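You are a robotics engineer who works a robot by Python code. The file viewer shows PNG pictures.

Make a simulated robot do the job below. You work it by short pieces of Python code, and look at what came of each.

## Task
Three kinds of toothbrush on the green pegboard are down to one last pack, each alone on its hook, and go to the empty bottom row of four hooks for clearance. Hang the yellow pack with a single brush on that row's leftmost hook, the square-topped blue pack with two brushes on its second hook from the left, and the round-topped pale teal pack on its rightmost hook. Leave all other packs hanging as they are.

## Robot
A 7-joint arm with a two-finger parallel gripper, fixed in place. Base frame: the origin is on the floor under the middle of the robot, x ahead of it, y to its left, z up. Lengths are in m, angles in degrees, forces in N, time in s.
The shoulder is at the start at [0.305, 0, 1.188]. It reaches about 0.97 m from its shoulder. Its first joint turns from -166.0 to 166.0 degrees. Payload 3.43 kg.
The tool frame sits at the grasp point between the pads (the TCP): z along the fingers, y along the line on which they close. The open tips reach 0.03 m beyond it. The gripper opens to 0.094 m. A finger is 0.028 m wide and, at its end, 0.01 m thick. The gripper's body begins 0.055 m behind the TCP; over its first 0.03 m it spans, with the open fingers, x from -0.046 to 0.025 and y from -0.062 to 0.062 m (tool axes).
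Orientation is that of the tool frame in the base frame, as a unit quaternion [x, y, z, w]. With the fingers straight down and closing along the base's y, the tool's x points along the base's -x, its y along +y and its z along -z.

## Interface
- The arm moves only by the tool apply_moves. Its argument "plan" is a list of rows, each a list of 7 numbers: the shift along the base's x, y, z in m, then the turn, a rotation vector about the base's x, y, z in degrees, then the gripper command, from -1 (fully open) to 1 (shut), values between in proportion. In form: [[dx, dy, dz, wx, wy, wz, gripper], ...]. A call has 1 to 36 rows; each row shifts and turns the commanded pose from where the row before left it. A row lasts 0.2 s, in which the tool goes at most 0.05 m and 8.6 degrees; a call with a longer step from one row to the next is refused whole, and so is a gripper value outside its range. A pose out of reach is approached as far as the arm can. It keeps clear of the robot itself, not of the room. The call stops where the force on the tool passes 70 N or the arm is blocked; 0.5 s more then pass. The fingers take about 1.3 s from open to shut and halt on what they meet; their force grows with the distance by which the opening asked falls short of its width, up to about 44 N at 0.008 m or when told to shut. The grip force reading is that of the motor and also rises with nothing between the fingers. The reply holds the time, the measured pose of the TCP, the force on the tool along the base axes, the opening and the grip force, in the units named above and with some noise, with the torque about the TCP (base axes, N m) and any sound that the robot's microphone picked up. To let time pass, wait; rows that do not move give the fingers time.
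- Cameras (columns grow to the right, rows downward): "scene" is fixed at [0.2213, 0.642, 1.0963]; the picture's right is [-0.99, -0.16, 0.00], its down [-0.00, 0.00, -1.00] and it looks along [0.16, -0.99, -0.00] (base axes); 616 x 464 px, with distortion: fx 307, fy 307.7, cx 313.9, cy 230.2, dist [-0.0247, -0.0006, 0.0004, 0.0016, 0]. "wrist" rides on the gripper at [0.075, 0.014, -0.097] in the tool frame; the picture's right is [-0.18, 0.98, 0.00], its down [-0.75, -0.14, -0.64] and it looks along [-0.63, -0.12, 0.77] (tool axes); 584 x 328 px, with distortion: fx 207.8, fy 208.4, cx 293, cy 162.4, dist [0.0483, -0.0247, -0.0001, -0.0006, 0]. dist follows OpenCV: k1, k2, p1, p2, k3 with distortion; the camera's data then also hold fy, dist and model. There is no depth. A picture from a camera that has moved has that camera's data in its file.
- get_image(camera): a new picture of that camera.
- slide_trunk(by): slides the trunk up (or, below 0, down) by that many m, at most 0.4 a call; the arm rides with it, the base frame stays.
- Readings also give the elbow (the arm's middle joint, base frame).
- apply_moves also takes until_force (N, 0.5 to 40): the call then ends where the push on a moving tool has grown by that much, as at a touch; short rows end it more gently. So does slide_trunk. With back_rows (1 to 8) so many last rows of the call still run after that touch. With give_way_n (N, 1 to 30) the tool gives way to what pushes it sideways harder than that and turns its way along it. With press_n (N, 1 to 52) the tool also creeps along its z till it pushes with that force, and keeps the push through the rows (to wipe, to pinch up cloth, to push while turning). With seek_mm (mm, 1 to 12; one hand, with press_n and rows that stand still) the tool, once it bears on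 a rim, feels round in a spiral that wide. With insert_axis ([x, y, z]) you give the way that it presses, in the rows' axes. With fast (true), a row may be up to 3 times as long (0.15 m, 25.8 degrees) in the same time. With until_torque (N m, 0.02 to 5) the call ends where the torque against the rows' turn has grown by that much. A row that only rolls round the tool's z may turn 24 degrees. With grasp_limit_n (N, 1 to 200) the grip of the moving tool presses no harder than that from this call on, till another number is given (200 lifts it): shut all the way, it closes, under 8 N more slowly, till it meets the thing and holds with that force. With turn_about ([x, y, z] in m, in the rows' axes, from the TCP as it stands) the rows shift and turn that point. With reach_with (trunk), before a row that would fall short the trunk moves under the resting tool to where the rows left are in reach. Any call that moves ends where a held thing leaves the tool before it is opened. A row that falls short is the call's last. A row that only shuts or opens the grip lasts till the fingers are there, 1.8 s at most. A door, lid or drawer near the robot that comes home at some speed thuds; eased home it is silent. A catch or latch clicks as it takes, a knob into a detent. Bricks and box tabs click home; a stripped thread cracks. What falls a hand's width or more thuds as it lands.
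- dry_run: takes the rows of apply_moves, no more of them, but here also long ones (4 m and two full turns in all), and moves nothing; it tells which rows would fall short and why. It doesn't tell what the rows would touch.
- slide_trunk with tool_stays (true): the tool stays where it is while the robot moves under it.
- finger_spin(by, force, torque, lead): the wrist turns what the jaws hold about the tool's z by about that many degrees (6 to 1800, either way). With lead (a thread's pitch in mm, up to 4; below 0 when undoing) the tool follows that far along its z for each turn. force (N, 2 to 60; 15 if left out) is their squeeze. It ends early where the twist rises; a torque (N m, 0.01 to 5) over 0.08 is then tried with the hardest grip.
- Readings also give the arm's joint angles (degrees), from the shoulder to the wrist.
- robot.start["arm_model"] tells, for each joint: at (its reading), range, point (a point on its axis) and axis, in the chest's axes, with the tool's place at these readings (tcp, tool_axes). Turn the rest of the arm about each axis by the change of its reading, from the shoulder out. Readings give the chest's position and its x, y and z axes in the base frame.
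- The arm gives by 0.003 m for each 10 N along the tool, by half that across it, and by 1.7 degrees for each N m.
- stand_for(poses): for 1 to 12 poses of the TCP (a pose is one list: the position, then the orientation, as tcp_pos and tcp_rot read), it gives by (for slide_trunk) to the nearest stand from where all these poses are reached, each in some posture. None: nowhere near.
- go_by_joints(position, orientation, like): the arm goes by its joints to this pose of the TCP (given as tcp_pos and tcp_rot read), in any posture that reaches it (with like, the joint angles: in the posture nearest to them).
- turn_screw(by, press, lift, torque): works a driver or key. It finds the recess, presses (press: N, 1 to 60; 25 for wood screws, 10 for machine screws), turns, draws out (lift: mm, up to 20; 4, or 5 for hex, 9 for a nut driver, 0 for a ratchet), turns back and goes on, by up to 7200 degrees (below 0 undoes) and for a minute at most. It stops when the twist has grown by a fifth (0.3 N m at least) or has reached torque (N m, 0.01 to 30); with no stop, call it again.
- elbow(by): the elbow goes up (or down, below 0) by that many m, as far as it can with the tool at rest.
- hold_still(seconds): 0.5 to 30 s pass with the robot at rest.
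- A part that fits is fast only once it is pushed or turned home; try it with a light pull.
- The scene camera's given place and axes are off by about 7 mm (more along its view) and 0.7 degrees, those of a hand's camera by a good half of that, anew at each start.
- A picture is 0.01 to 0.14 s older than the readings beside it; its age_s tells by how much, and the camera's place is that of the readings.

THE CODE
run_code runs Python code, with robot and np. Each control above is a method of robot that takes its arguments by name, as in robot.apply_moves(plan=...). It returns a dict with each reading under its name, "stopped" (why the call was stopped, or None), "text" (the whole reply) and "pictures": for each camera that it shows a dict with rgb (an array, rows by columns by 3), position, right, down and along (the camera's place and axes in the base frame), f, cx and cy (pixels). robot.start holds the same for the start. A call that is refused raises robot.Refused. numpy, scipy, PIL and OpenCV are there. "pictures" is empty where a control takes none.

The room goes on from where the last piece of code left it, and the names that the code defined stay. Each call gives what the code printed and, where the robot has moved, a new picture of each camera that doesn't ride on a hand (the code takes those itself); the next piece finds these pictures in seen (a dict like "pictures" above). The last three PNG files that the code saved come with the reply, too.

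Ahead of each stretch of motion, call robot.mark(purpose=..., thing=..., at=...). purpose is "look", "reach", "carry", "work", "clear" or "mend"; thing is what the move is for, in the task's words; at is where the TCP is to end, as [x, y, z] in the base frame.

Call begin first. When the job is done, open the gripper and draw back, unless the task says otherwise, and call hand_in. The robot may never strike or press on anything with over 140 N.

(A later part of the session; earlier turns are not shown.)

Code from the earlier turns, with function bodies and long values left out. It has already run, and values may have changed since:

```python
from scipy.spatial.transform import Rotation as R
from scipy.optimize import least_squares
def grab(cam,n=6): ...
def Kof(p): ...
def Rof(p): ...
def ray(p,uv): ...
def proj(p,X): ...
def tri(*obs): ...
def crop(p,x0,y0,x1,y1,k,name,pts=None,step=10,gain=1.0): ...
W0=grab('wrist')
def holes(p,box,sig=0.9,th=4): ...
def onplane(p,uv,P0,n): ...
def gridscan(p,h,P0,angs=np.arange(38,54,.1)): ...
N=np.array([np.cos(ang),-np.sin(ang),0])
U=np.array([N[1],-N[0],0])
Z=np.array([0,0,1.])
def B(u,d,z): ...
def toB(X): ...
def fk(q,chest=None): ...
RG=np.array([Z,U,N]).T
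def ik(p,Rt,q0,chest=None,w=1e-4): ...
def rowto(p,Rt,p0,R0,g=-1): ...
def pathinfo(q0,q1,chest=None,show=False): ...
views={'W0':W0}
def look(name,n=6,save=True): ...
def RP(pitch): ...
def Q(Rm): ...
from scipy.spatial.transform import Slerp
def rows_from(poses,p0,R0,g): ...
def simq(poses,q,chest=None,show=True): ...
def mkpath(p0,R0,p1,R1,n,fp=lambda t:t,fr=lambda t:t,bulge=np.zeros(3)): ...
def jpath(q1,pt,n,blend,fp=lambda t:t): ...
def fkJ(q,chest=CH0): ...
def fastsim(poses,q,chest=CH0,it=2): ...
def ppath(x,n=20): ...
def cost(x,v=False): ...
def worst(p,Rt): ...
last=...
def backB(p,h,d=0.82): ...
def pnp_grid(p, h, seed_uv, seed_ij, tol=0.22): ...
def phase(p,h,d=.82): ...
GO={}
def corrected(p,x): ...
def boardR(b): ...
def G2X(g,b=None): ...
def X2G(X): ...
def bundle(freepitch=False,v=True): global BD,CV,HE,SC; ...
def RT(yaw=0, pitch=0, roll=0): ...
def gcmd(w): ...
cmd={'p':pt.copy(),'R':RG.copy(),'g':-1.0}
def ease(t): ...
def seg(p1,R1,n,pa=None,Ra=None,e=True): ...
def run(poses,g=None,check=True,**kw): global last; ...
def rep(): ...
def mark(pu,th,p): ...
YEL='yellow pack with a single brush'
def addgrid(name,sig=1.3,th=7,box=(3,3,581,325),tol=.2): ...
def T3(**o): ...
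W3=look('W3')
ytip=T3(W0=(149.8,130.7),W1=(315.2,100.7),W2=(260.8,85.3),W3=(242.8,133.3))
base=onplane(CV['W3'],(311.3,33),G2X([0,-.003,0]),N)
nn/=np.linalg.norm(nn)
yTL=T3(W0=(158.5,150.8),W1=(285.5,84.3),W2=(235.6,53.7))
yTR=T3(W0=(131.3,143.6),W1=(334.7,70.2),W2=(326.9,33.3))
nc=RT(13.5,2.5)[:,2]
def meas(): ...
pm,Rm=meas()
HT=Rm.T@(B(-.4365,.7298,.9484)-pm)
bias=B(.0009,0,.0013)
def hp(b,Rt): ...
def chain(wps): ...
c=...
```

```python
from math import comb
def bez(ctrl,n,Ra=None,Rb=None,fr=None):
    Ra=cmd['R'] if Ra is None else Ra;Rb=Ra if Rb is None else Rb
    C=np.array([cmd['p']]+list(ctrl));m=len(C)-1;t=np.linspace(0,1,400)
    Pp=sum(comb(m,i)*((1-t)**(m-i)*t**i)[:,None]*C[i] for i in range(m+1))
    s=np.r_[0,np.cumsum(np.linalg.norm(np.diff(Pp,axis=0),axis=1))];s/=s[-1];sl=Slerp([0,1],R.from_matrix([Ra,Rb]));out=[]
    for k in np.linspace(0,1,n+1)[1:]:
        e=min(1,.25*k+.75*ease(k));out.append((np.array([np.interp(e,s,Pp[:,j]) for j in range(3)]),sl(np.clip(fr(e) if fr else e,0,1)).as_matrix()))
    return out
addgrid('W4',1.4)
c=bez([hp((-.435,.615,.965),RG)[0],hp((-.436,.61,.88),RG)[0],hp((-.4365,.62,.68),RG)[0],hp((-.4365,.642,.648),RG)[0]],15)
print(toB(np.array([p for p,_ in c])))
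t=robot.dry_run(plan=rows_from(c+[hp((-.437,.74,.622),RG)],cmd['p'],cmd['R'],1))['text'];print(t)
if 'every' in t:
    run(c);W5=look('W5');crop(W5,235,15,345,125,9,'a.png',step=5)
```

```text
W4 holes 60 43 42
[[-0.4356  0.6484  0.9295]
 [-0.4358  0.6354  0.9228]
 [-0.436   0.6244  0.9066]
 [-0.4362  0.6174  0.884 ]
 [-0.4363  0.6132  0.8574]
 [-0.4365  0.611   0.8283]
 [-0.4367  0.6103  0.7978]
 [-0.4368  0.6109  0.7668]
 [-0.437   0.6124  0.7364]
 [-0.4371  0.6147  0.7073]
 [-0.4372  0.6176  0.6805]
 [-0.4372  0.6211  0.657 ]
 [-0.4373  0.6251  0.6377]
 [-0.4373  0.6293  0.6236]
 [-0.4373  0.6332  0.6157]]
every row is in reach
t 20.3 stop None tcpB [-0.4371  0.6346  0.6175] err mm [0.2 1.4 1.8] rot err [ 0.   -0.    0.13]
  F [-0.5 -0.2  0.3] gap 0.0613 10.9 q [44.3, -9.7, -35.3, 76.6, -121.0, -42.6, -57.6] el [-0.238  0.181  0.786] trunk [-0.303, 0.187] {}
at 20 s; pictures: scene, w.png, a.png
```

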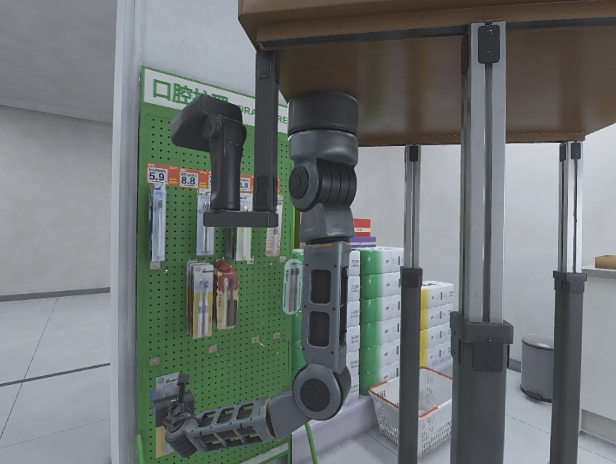

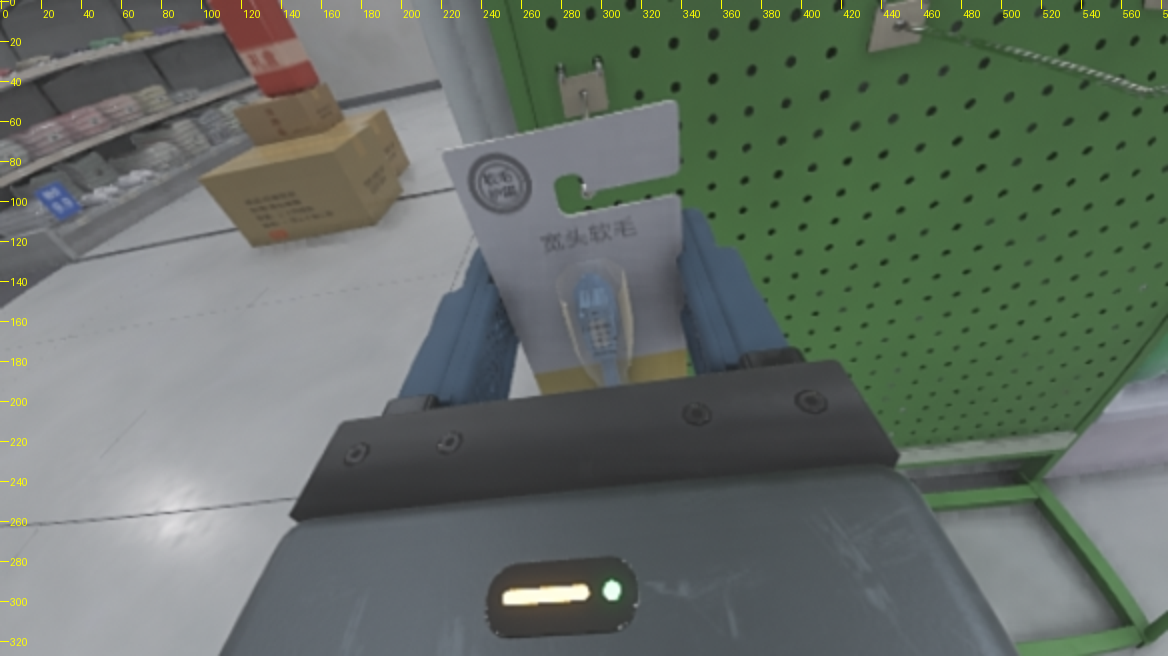

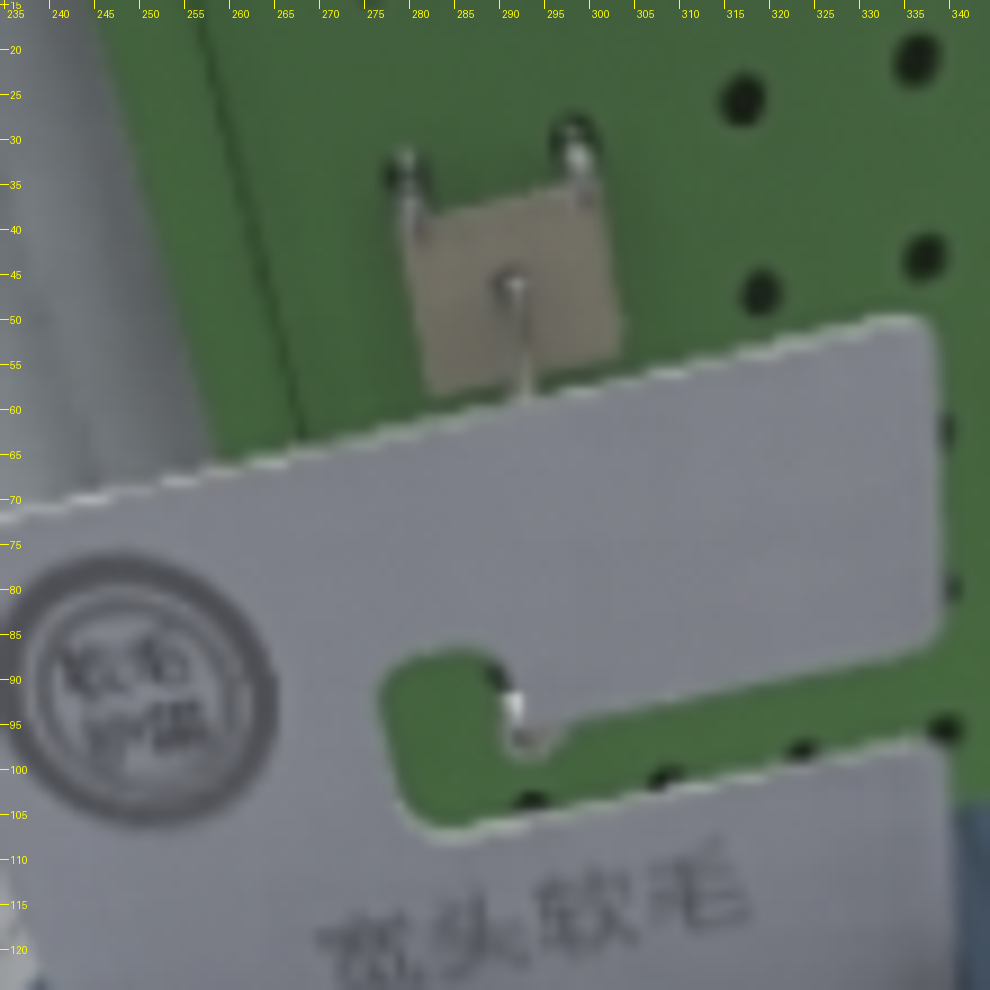

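```python
addgrid('W5',1.3);bundle()
print('h1');h1tip=T3(S0=(165.3,380.7),W5=(293.3,95.3));print(backB(CV['W5'],(293.3,95.3),.6765),proj(CV['W0'],h1tip))
b1=onplane(CV['W5'],(291.3,46),G2X([0,-.003,0]),N);print(toB(b1),X2G(b1))
print('ytip');ytip=T3(W0=(149.8,130.7),W1=(315.2,100.7),W2=(260.8,85.3),W3=(242.8,133.3))
HC=Rof(CV['W3']).T@(onplane(CV['W3'],(284.8,96.7),T3(W0=(158.5,150.8),W1=(285.5,84.3),W2=(235.6,53.7))/2+T3(W0=(131.3,143.6),W1=(334.7,70.2),W2=(326.9,33.3))/2,nc)-CV['W3']['position'])
def holenow(n): return CV[n]['position']+Rof(CV[n])@HC
print('hole now',toB(holenow('W5')),'by cmd',toB(cmd['p']+cmd['R']@HT))
S5=grab('scene',10);crop(S5,185,175,235,265,11,'b.png',step=5)
crop(W0,180,65,215,100,24,'a.png',proj(CV['W0'],h1tip),step=5)
crop(W0,0,120,110,300,6,'c.png')
```

```text
W5 holes 252 145 142
board [-0.4508  0.8529  0.6514] 0.05 0.025 sd [0.8193 1.3535 1.3805] 0.08 0.0
HE [ -0.5153   1.5693 -10.791 ] [-0.3212 -0.3574  0.0431] sd [0.4554 0.5564 1.951 ] [0.0462 0.0594 0.0607]
SC [-3.398   8.2534 -1.9911] [-0.0275  0.5282 -0.8393]
S0 557 rms 0.1 
W0 90 rms 0.12 [-0.01 -0.01  0.2  -0.06  0.06 -0.06]
W1 120 rms 0.13 [ 0.19  0.11  0.4  -0.04 -0.   -0.01]
W2 37 rms 0.16 [ 0.74  0.65  0.37 -0.01 -0.08  0.09]
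W3 15 rms 0.11 [ 0.13 -0.03 -0.07  0.02  0.05 -0.  ]
W4 42 rms 0.15 [-0.39 -0.15  0.05  0.05 -0.05 -0.07]
W5 142 rms 0.13 [-0.67 -0.55 -1.07  0.02  0.01  0.05]
h1
   [-0.4345  0.6778  0.6374] [-0.  -0.2 -0.   0. ]
[[-0.4344  0.6765  0.638 ]] [198.4593  82.5369]
[-0.4381  0.8499  0.6355] [ 0.0127 -0.003  -0.0159]
ytip
   [-0.4333  0.6735  0.963 ] [-0.1 -0.2  0.4  0.9 -0.3  0.1  0.  -0.4]
   [-0.4642  0.7192  0.9691] [-0.1  0.3  0.2  0.4 -0.1 -0.1]
   [-0.4055  0.7334  0.9689] [-0.6  0.3 -0.   0.6 -0.1 -0.1]
hole now [-0.4362  0.6391  0.6533] by cmd [-0.4374  0.642   0.6467]
at 20 s; pictures: b.png, a.png, c.png
```

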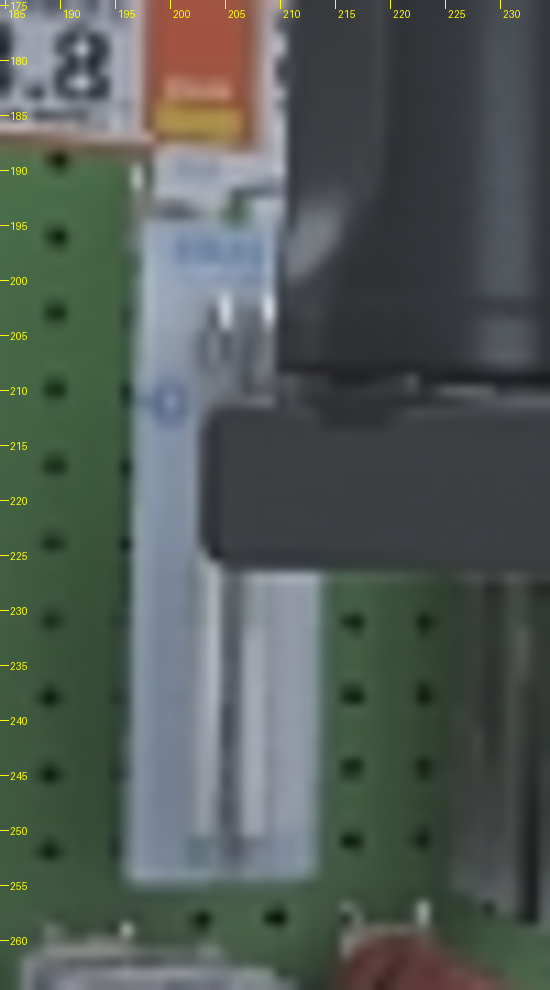

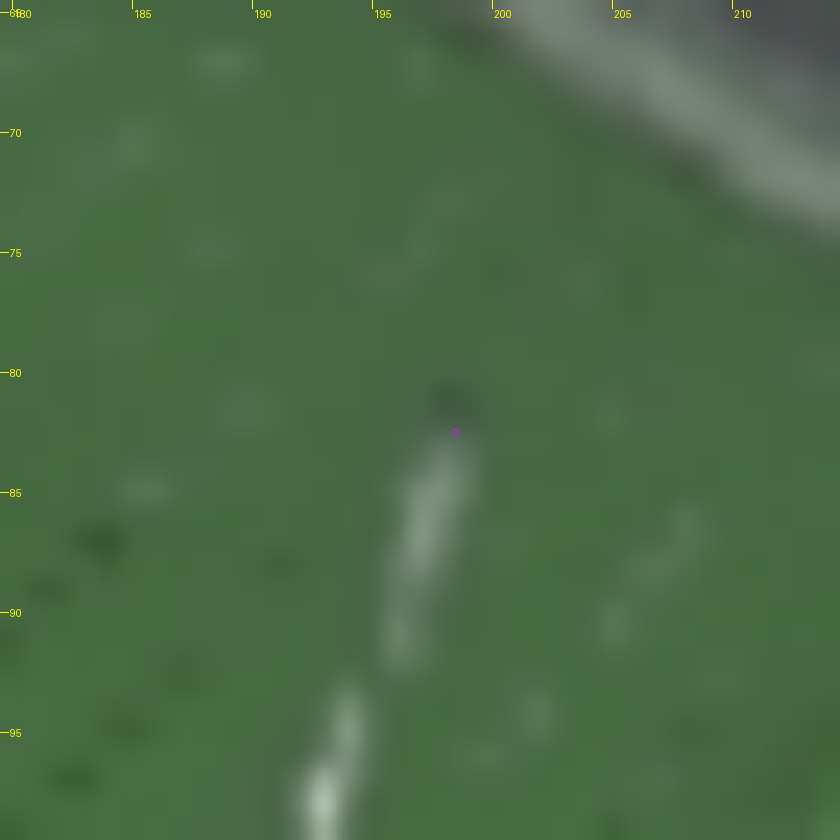

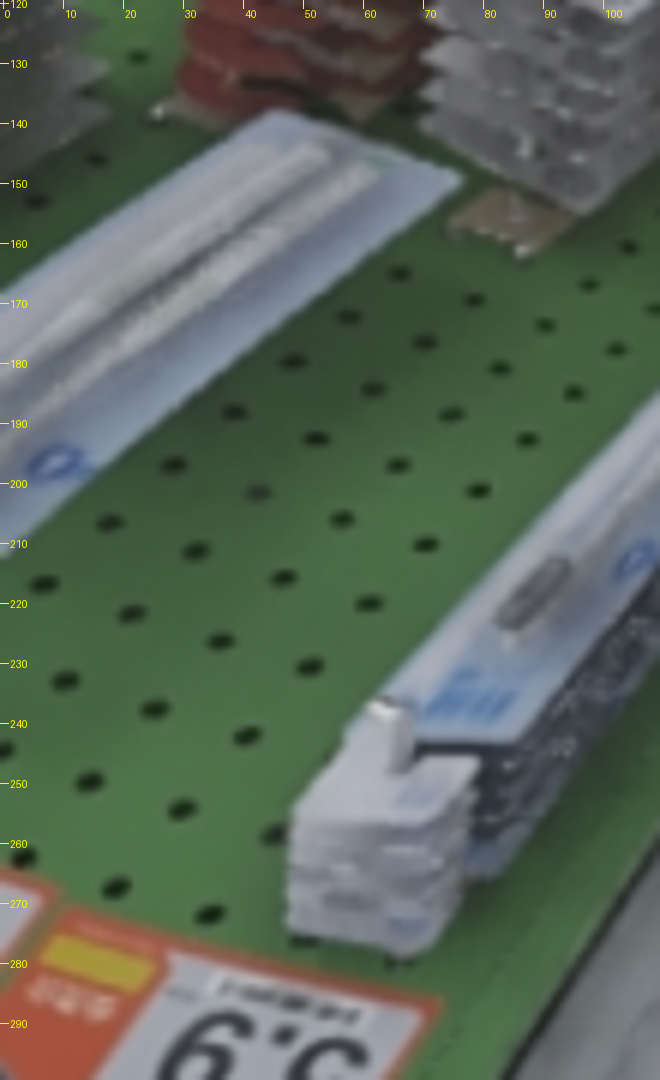

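```python
tipG=X2G(onplane(CV['W5'],(293.3,95.3),G2X([0,-.1785,0]),N));print(tipG)
dlt=G2X(tipG)+B(0,-.009,.004)-holenow('W5');print(toB(dlt))
run(seg(cmd['p']+dlt,RG,4),until_force=4)
W6=look('W6',save=False);addgrid('W6',1.3);bundle(v=False)
print('hole',X2G(holenow('W6')),'tip px',proj(CV['W6'],G2X(tipG)))
crop(W6,260,70,310,120,18,'a.png',[proj(CV['W6'],G2X(tipG))],step=5)
```

```text
[ 0.0163 -0.1785 -0.0126]
[ 0.002   0.0263 -0.0104]
t 21.9 stop None tcpB [-0.4339  0.6593  0.6077] err mm [ 1.5 -0.2  2.4] rot err [ 0.   -0.   -0.08]
  F [-0.  -0.3  0.2] gap 0.0613 10.4 q [44.0, -5.5, -35.7, 71.7, -119.8, -43.4, -55.7] el [-0.24   0.209  0.782] trunk [-0.303, 0.187] {}
W6 holes 232 129 129
hole [ 0.0175 -0.1875 -0.0088] tip px [284.7033  96.8171]
at 22 s; pictures: scene, a.png
```

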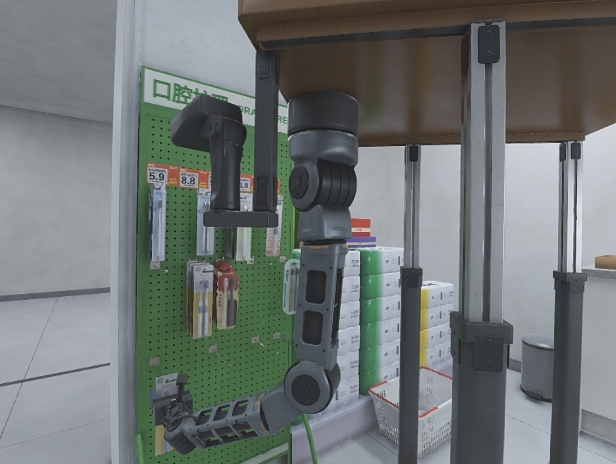

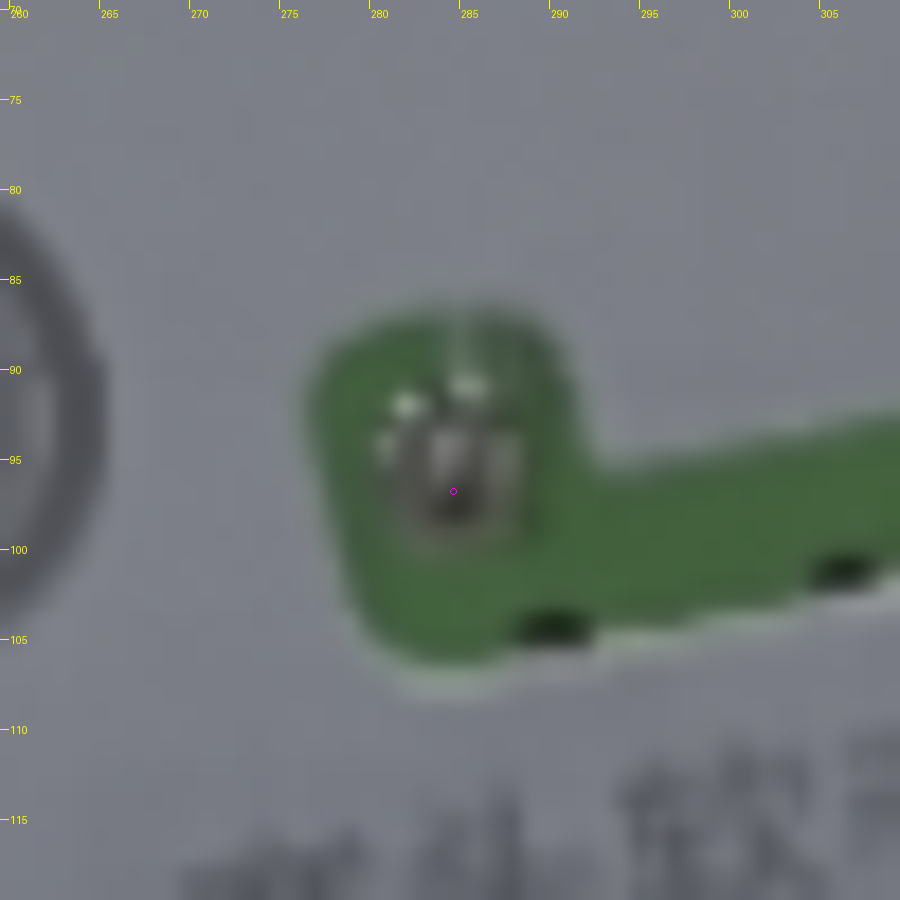

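```python
def gpath(view,wps):
    h0=holenow(view);return chain([((cmd['p']+G2X(g)-h0,cmd['R']),n) for g,n in wps])
c=gpath('W6',[((.0165,-.1785,-.0124),2),((.016,-.1605,-.0212),5),((.0152,-.126,-.0207),7),((.0151,-.123,-.0238),2)])
mark('carry',YEL,c[-1][0])
run(c,until_force=4)
W7=look('W7');addgrid('W7',1.7);bundle(v=False);print('hole',X2G(holenow('W7')))
crop(W7,235,40,345,160,8,'a.png',step=5)
```

```text
t 26.1 stop stopped in row 16: the force on the tool changed by as much as was asked; the commanded pose now lies on the row's line, as far along as the tool got tcpB [-0.438   0.7241  0.5937] err mm [0. 0. 0.] rot err [0. 0. 0.]
  F [-0.8 -0.4  1.9] gap 0.0613 11.0 q [40.9, 5.8, -37.7, 58.8, -114.1, -46.7, -52.1] el [-0.244  0.287  0.788] trunk [-0.303, 0.187] {'stopped in row 16': "the force on the tool changed by as much as was asked; the commanded pose now lies on the row's line, as far along as the tool got"}
W7 holes 158 96 96
hole [ 0.0148 -0.1227 -0.023 ]
at 26 s; pictures: scene, w.png, a.png
```

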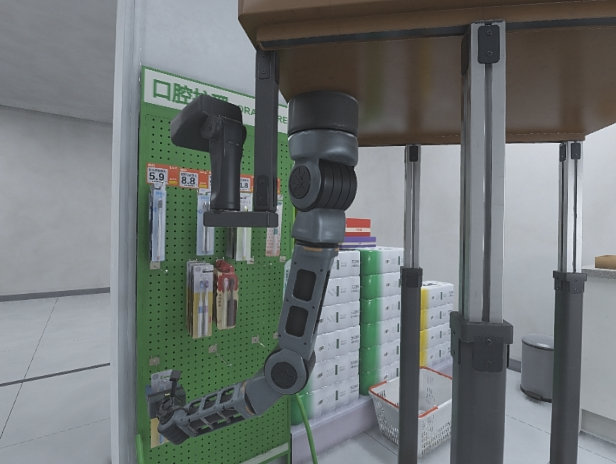

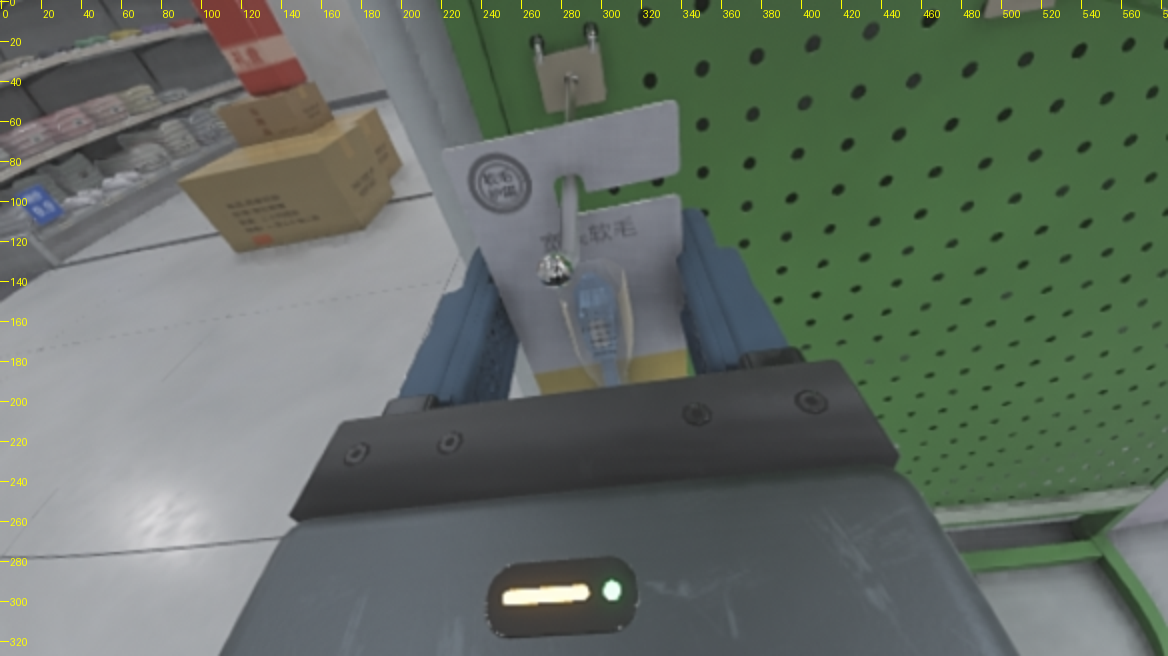

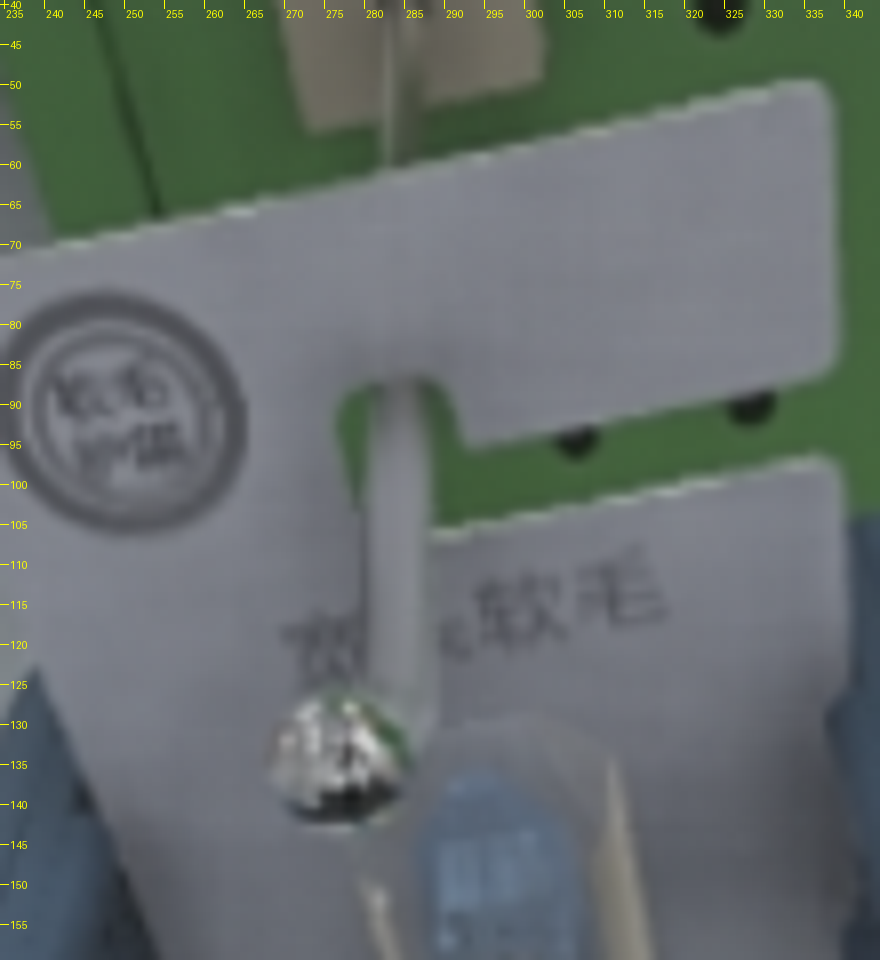

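```python
print('h1 tip',X2G(T3(S0=(165.3,380.7),W5=(293.3,95.3),W6=(284.7,95.7),W7=(276.5,134.5))))
pe=B(-.36,.595,.665);cb=toB(cmd['p'])
mark('clear',YEL,pe)
c=[(cmd['p'],cmd['R'])]+bez([B(cb[0],.63,cb[2]),B(cb[0],.60,cb[2]),B(-.42,.595,.61),pe],11,Rb=RG)
run(c,g=gcmd(.082))
W8=look('W8');addgrid('W8',1.2);bundle()
```

```text
[-0.4345  0.6766  0.6382] [ 0.  -0.3 -0.3 -0.5 -0.1  0.4  0.2  0. ]
h1 tip [ 0.016  -0.1762 -0.0131]
t 29.3 stop None tcpB [-0.3593  0.594   0.6639] err mm [ 0.7 -1.  -1.1] rot err [-0.22 -0.09 -0.05]
  F [-0.3 -0.7  0.3] gap 0.0821 0.2 q [40.9, -23.6, -19.2, 95.7, -130.3, -28.8, -54.1] el [-0.219  0.089  0.805] trunk [-0.303, 0.187] {}
W8 holes 326 230 226
board [-0.4504  0.8529  0.6504] -0.11 0.025 sd [0.7419 1.2685 1.3073] 0.07 0.0
HE [-0.5917  2.2624 -9.6977] [-0.3079 -0.2721  0.1605] sd [0.4391 0.5267 1.8289] [0.0363 0.0535 0.052 ]
SC [-6.0646  9.1945 -3.3293] [-0.0293  0.6939 -0.8391]
S0 557 rms 0.1 
W0 90 rms 0.12 [ 0.03 -0.02  0.1  -0.01 -0.07 -0.06]
W1 120 rms 0.13 [-0.19  0.16  0.07 -0.03  0.04 -0.02]
W2 37 rms 0.16 [ 0.62  0.56  0.1  -0.02 -0.03  0.09]
W3 15 rms 0.12 [ 0.16 -0.06 -0.28  0.04  0.09  0.  ]
W4 42 rms 0.15 [-0.61 -0.2  -0.2   0.05  0.   -0.07]
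W5 142 rms 0.14 [-0.97 -0.49 -1.41  0.03  0.06  0.04]
W6 129 rms 0.14 [ 0.47  0.11  0.37 -0.04  0.01  0.01]
W7 96 rms 0.13 [-0.47  0.35  0.09  0.   -0.07 -0.08]
W8 226 rms 0.13 [ 0.95 -0.38  1.07 -0.04 -0.04  0.08]
at 29 s; pictures: scene, w.png
```

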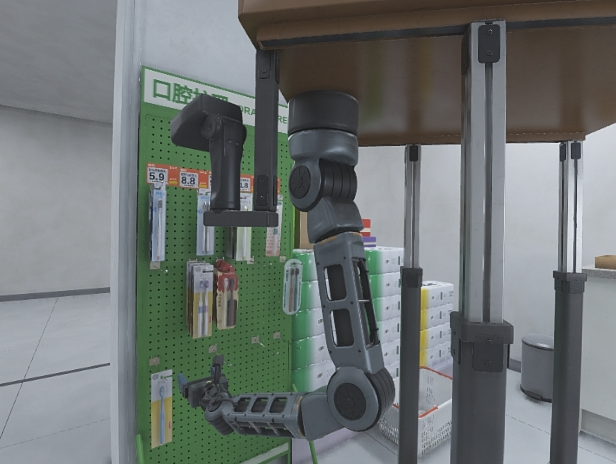

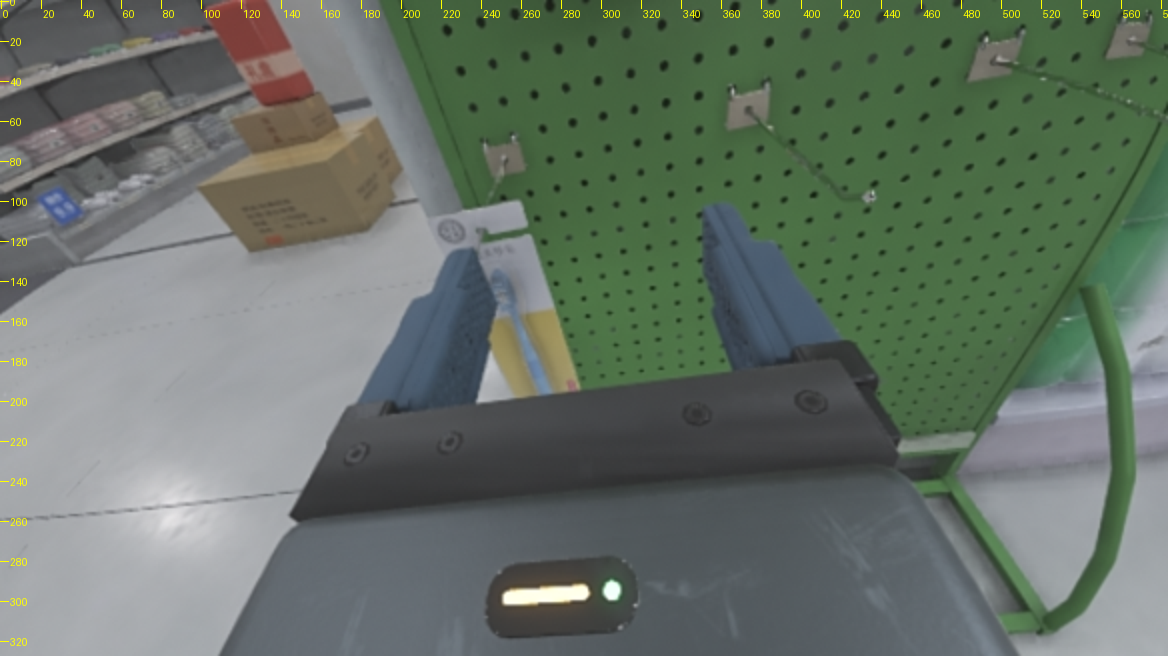

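```python
BLU='square-topped blue pack with two brushes'
def bundle(freepitch=False,v=True):
    global BD,HE,SC,CV
    names=list(GO);wn=[n for n in names if n[0]=='W']
    def cams(x):
        return {n:(corrected(views[n],x[11:17]) if n[0]=='S' else corrected(corrected(views[n],x[5:11]),x[17+6*wn.index(n):23+6*wn.index(n)])) for n in names}
    def f(x):
        cs=cams(x);r=[]
        for n in names:
            h,ij,_=GO[n];X=G2X(np.c_[ij[:,0],0*ij[:,0],ij[:,1]]*x[4],x[:4]);r.append((proj(cs[n],X)-h).ravel()/.25)
        r+=[[(x[4]-.025)/(1e-3 if freepitch else 1e-6)],x[5:8]/np.array([.0025,.0025,.004]),x[8:11]/np.radians(.4),x[11:14]/.008,x[14:17]/np.radians(.7),(x[17:].reshape(-1,6)/np.r_[[.0008]*3,[np.radians(.1)]*3]).ravel()]
        return np.concatenate(r)
    r=least_squares(f,np.r_[BD,.025,HE,SC,np.zeros(6*len(wn))],x_scale=1e-3,max_nfev=5)
    x=r.x;sd=np.sqrt(np.diag(np.linalg.inv(r.jac.T@r.jac)));BD=x[:4];HE=x[5:11];SC=x[11:17];CV=cams(x)
    if v:
        print('board',x[:3],np.degrees(x[3]).round(2),x[4].round(5),'sd',sd[:3]*1e3);print('HE',HE[:3]*1e3,np.degrees(HE[3:]),'sd',sd[5:8]*1e3)
        for n in names[-3:]:
            h,ij,_=GO[n];X=G2X(np.c_[ij[:,0],0*ij[:,0],ij[:,1]]*x[4]);print(n,len(h),'rms',np.sqrt(((proj(CV[n],X)-h)**2).mean()).round(2),'' if n[0]=='S' else (x[17+6*wn.index(n):23+6*wn.index(n)]*np.r_[[1e3]*3,[57.3]*3]).round(2))
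def trunk(by,**kw):
    global last
    z0=last['trunk travel left (down, up)'][0]
    last=robot.slide_trunk(by=by,**kw)
    cmd['p']=cmd['p']+Z*(z0-last['trunk travel left (down, up)'][0]);rep()
mark('reach',BLU,B(-.289,.77,1.19))
trunk(.18)
W9=look('W9');addgrid('W9',1.2);bundle()
S9=grab('scene',10);crop(S9,140,160,310,320,7,'b.png',step=10)
crop(W8,400,70,450,110,20,'a.png',step=5)
```

```text
t 32.0 stop None tcpB [-0.3601  0.5924  0.8421] err mm [-0.1 -2.6 -2.9] rot err [-0.07 -0.03 -0.05]
  F [ 0.1 -0.2  0.5] gap 0.0821 0.1 q [41.1, -23.7, -19.3, 95.8, -130.5, -28.8, -53.9] el [-0.218  0.088  0.981] trunk [-0.483, 0.007] {}
W9 holes 246 203 197
board [-0.4515  0.8552  0.649 ] 0.02 0.025 sd [1.084  1.9529 1.9864]
HE [-0.5908  1.8036 -6.8705] [-0.3456 -0.3734  0.0701] sd [0.6326 0.6739 2.8063]
W7 96 rms 0.13 [-0.83  0.67  0.06  0.05 -0.06 -0.08]
W8 226 rms 0.13 [ 1.05 -0.59  1.15 -0.05 -0.04  0.09]
W9 197 rms 0.14 [ 0.15 -0.46  0.8  -0.03 -0.06 -0.05]
at 32 s; pictures: scene, w.png, b.png, a.png
```

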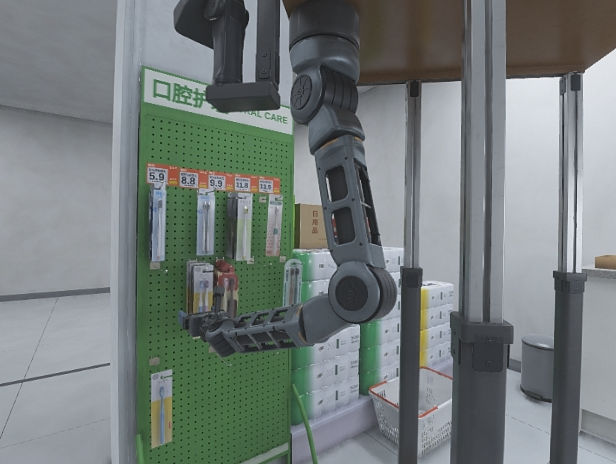

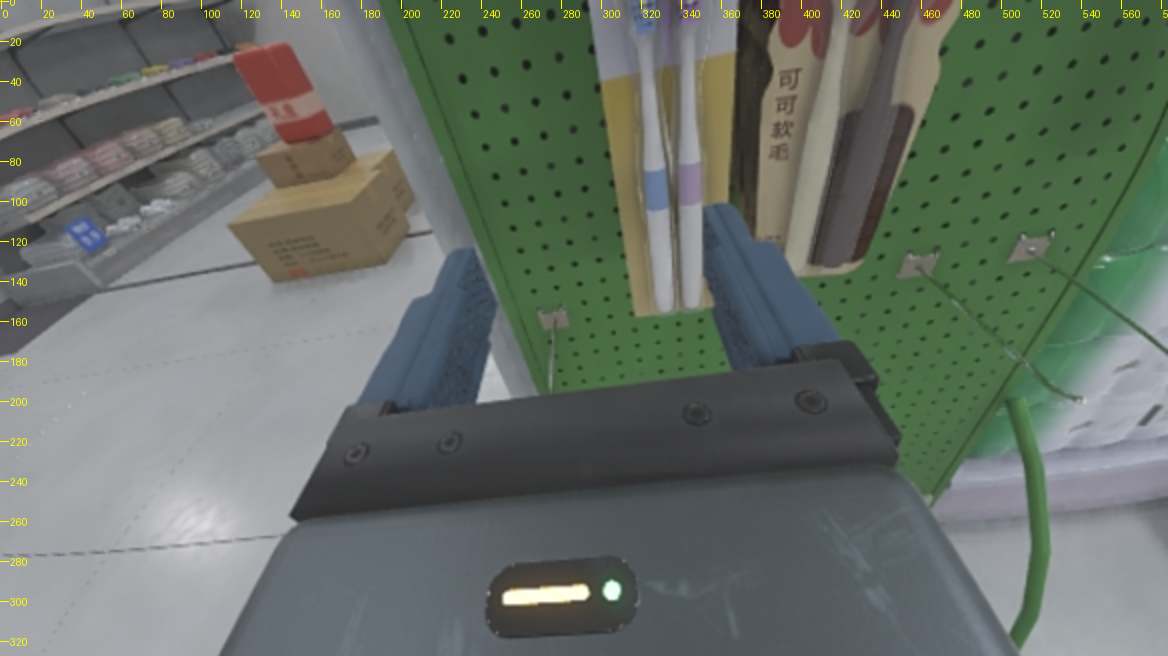

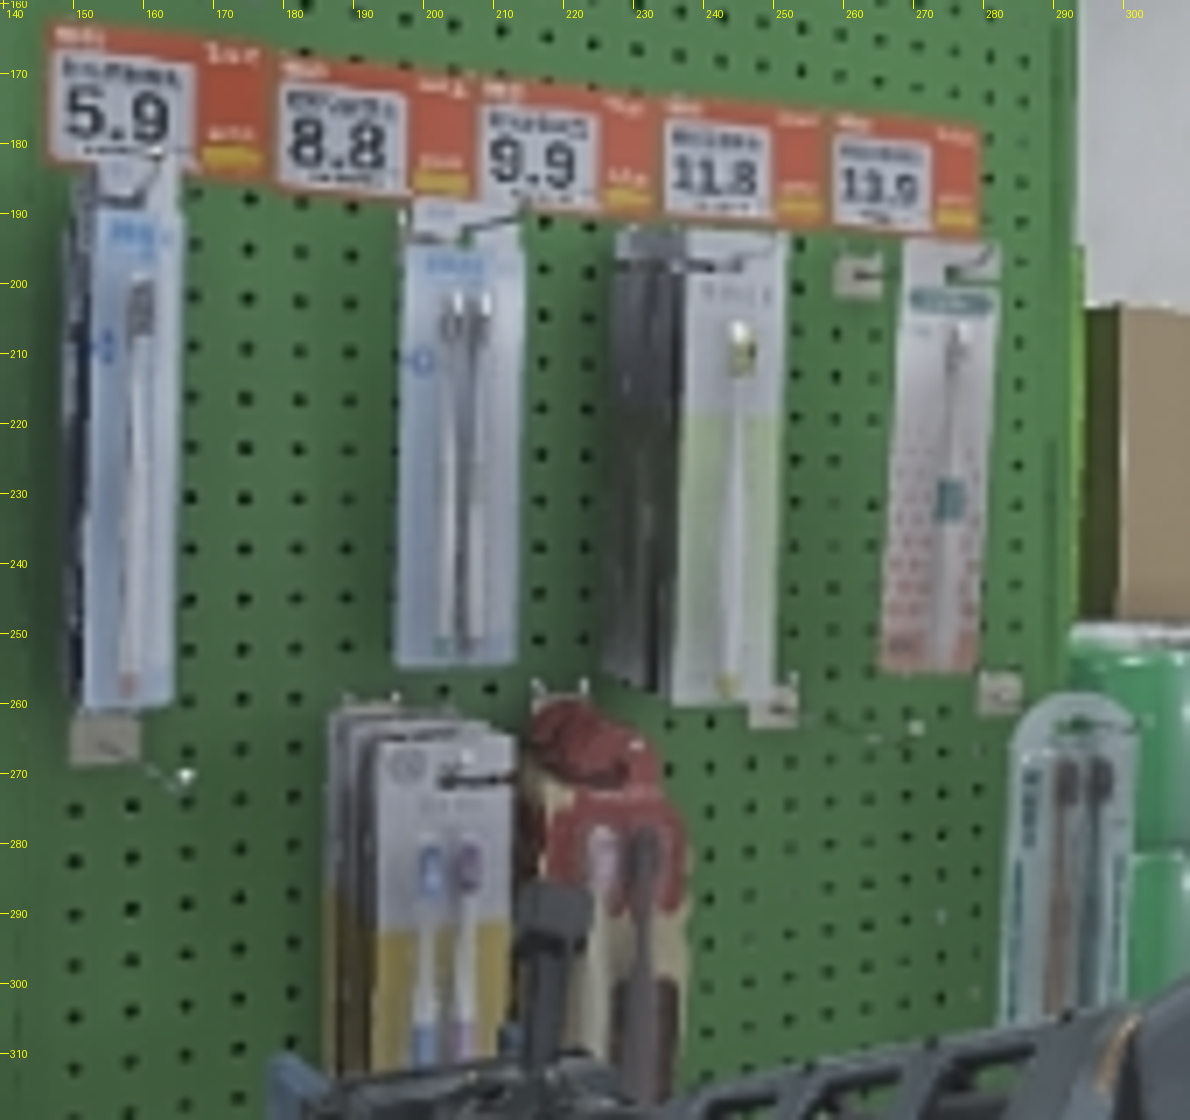

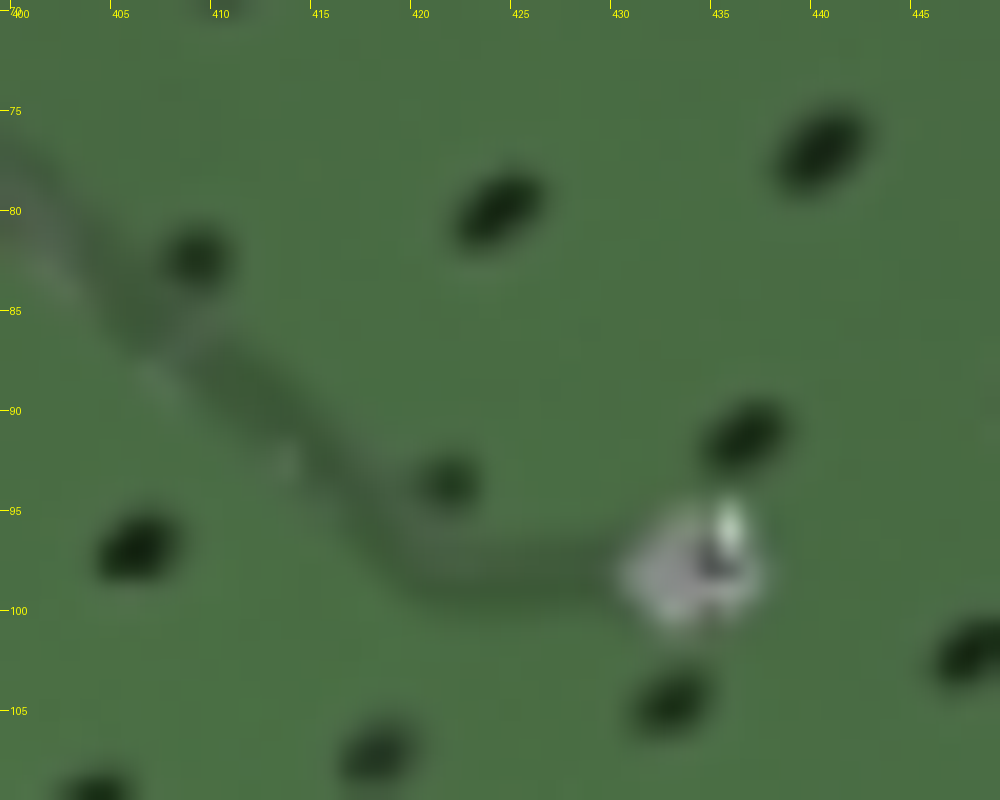

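```python
print('h2 tip');h2G=X2G(T3(S0=(230,364.2),W0=(134,44.5),W8=(434,97.7)));print(h2G)
print('h2 bend',X2G(T3(S0=(227.5,364.8),W8=(421,98))))
b2=onplane(CV['W8'],(374.3,54.7),G2X([0,-.003,0]),N);print(X2G(b2));nn=np.cross(G2X(h2G)-b2,Z);nn/=np.linalg.norm(nn)
print('bend',X2G(onplane(CV['W8'],(421,98),b2,nn)))
print('top1 tip',X2G(T3(S0=(162,181),W0=(62,236.5))))
for u in (.1625,.165): print('blue tip',X2G(onplane(CV['S0'],(214.3,188.3),G2X([u,0,0]),U)),'hole',X2G(onplane(CV['S0'],(206,193),G2X([u,0,0]),U)))
print('logo');T3(S0=(199.8,211),W0=(9,196.7));T3(S0=(195.8,254.8),W0=(76.5,149.3),W1=(399.3,19.7));T3(S0=(213,254),W0=(45.5,137.3))
print('red tip');T3(S0=(230.3,265.7),W0=(44.5,84),W1=(536.5,58))
for pi in (0,8,15):
  for d in (.63,.66):
    c=[(B(-.33,.60,1.05),RP(pi)),(B(-.289,d,1.19),RP(pi)),(B(-.289,.77,1.185),RP(pi))]
    print(pi,d,robot.dry_run(plan=rows_from(c,cmd['p'],cmd['R'],-1))['text'])
crop(S9,190,178,225,215,26,'b.png',step=5)
```

```text
h2 tip
   [-0.2352  0.6764  0.6377] [ 0.8 -0.3  0.3  0.1 -0.1 -0. ]
[ 0.2163 -0.1789 -0.0113]
   [-0.2444  0.6804  0.6373] [ 0.2 -0.5 -0.1  0.1]
h2 bend [ 0.207  -0.1749 -0.0117]
[ 0.2134 -0.0031 -0.0171]
bend [ 0.2159 -0.1583 -0.0206]
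   [-0.4469  0.685   1.2208] [ 0.5 -0.1  0.2  0.1]
top1 tip [ 0.0045 -0.1701  0.5718]
blue tip [ 0.1625 -0.1555  0.5655] hole [ 0.1625 -0.0676  0.558 ]
blue tip [ 0.165  -0.1479  0.5665] hole [ 0.165  -0.0593  0.5589]
logo
   [-0.3102  0.7861  1.1431] [-0.1  0.1 -0.1 -0. ]
   [-0.3172  0.7933  0.9922] [ 0.6  0.1  0.2  0.  -0.1 -0.1]
   [-0.2596  0.7917  0.9936] [ 0.1 -0.   0.   0. ]
red tip
   [-0.2404  0.677   0.9629] [-0.1 -0.  -0.1  0.1  0.   0. ]
0 0.63 would fall short: row 2 (row 2: joint 4 at its end (1 is at the shoulder); short by 0.023 m and 0.0 degrees; another posture of the arm reaches the last pose; with reach_with the robot looks for a place from which the rows are in reach)
0 0.66 every row is in reach
8 0.63 every row is in reach
8 0.66 every row is in reach
15 0.63 every row is in reach
15 0.66 every row is in reach
at 32 s; pictures: scene, b.png
```

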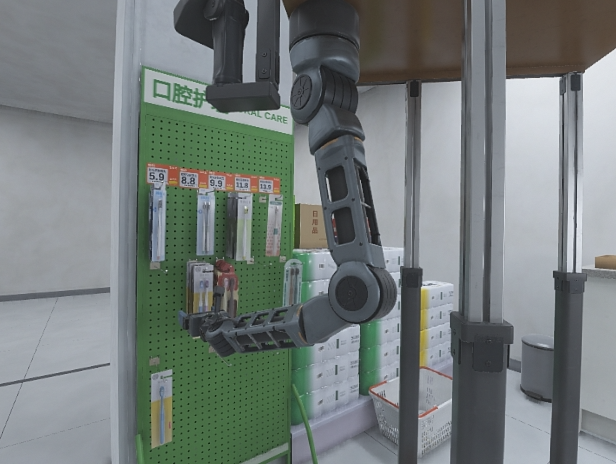

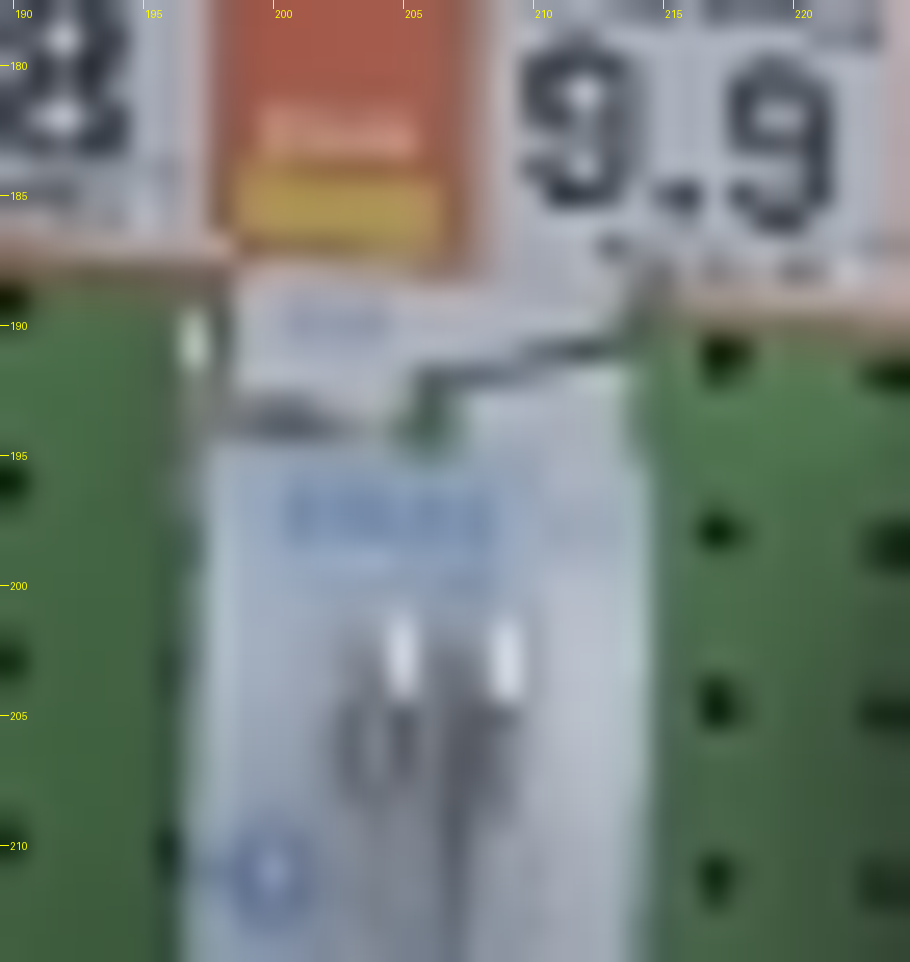

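```python
Rb=RT(0,8)
c=bez([B(-.34,.597,1.0),B(-.29,.60,1.15),B(-.289,.66,1.174)],14,Rb=Rb)
print(toB(np.array([p for p,_ in c])))
run(c)
W10=look('W10');addgrid('W10',1.3);bundle()
crop(W10,240,15,330,125,10,'a.png',step=5)
```

```text
[[-0.3587  0.5951  0.8551]
 [-0.3562  0.5954  0.8721]
 [-0.3526  0.5958  0.8948]
 [-0.3478  0.5964  0.922 ]
 [-0.3418  0.5973  0.9525]
 [-0.3349  0.5989  0.9852]
 [-0.3271  0.6013  1.0188]
 [-0.319   0.6049  1.0523]
 [-0.3108  0.6101  1.0843]
 [-0.3031  0.6172  1.1135]
 [-0.2966  0.6268  1.1386]
 [-0.2919  0.6386  1.1577]
 [-0.2895  0.651   1.1692]
 [-0.289   0.66    1.174 ]]
t 35.4 stop None tcpB [-0.2885  0.6587  1.1729] err mm [ 0.5 -1.3 -1.1] rot err [-0.08 -0.06  0.16]
  F [ 0.1 -0.1  0. ] gap 0.0821 0.0 q [111.4, -39.3, -56.6, 140.4, -144.6, 33.4, -61.8] el [-0.447  0.15   1.043] trunk [-0.483, 0.007] {}
W10 holes 124 108 105
board [-0.4512  0.8544  0.6497] 0.01 0.025 sd [1.0325 1.8035 1.7951]
HE [-0.464   1.8184 -7.8838] [-0.3411 -0.3613  0.0828] sd [0.6146 0.6551 2.557 ]
W8 226 rms 0.13 [ 1.03 -0.67  1.06 -0.05 -0.05  0.08]
W9 197 rms 0.14 [ 0.13 -0.55  0.71 -0.04 -0.06 -0.05]
W10 105 rms 0.15 [0.41 0.78 0.73 0.01 0.05 0.06]
at 35 s; pictures: scene, w.png, a.png
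```

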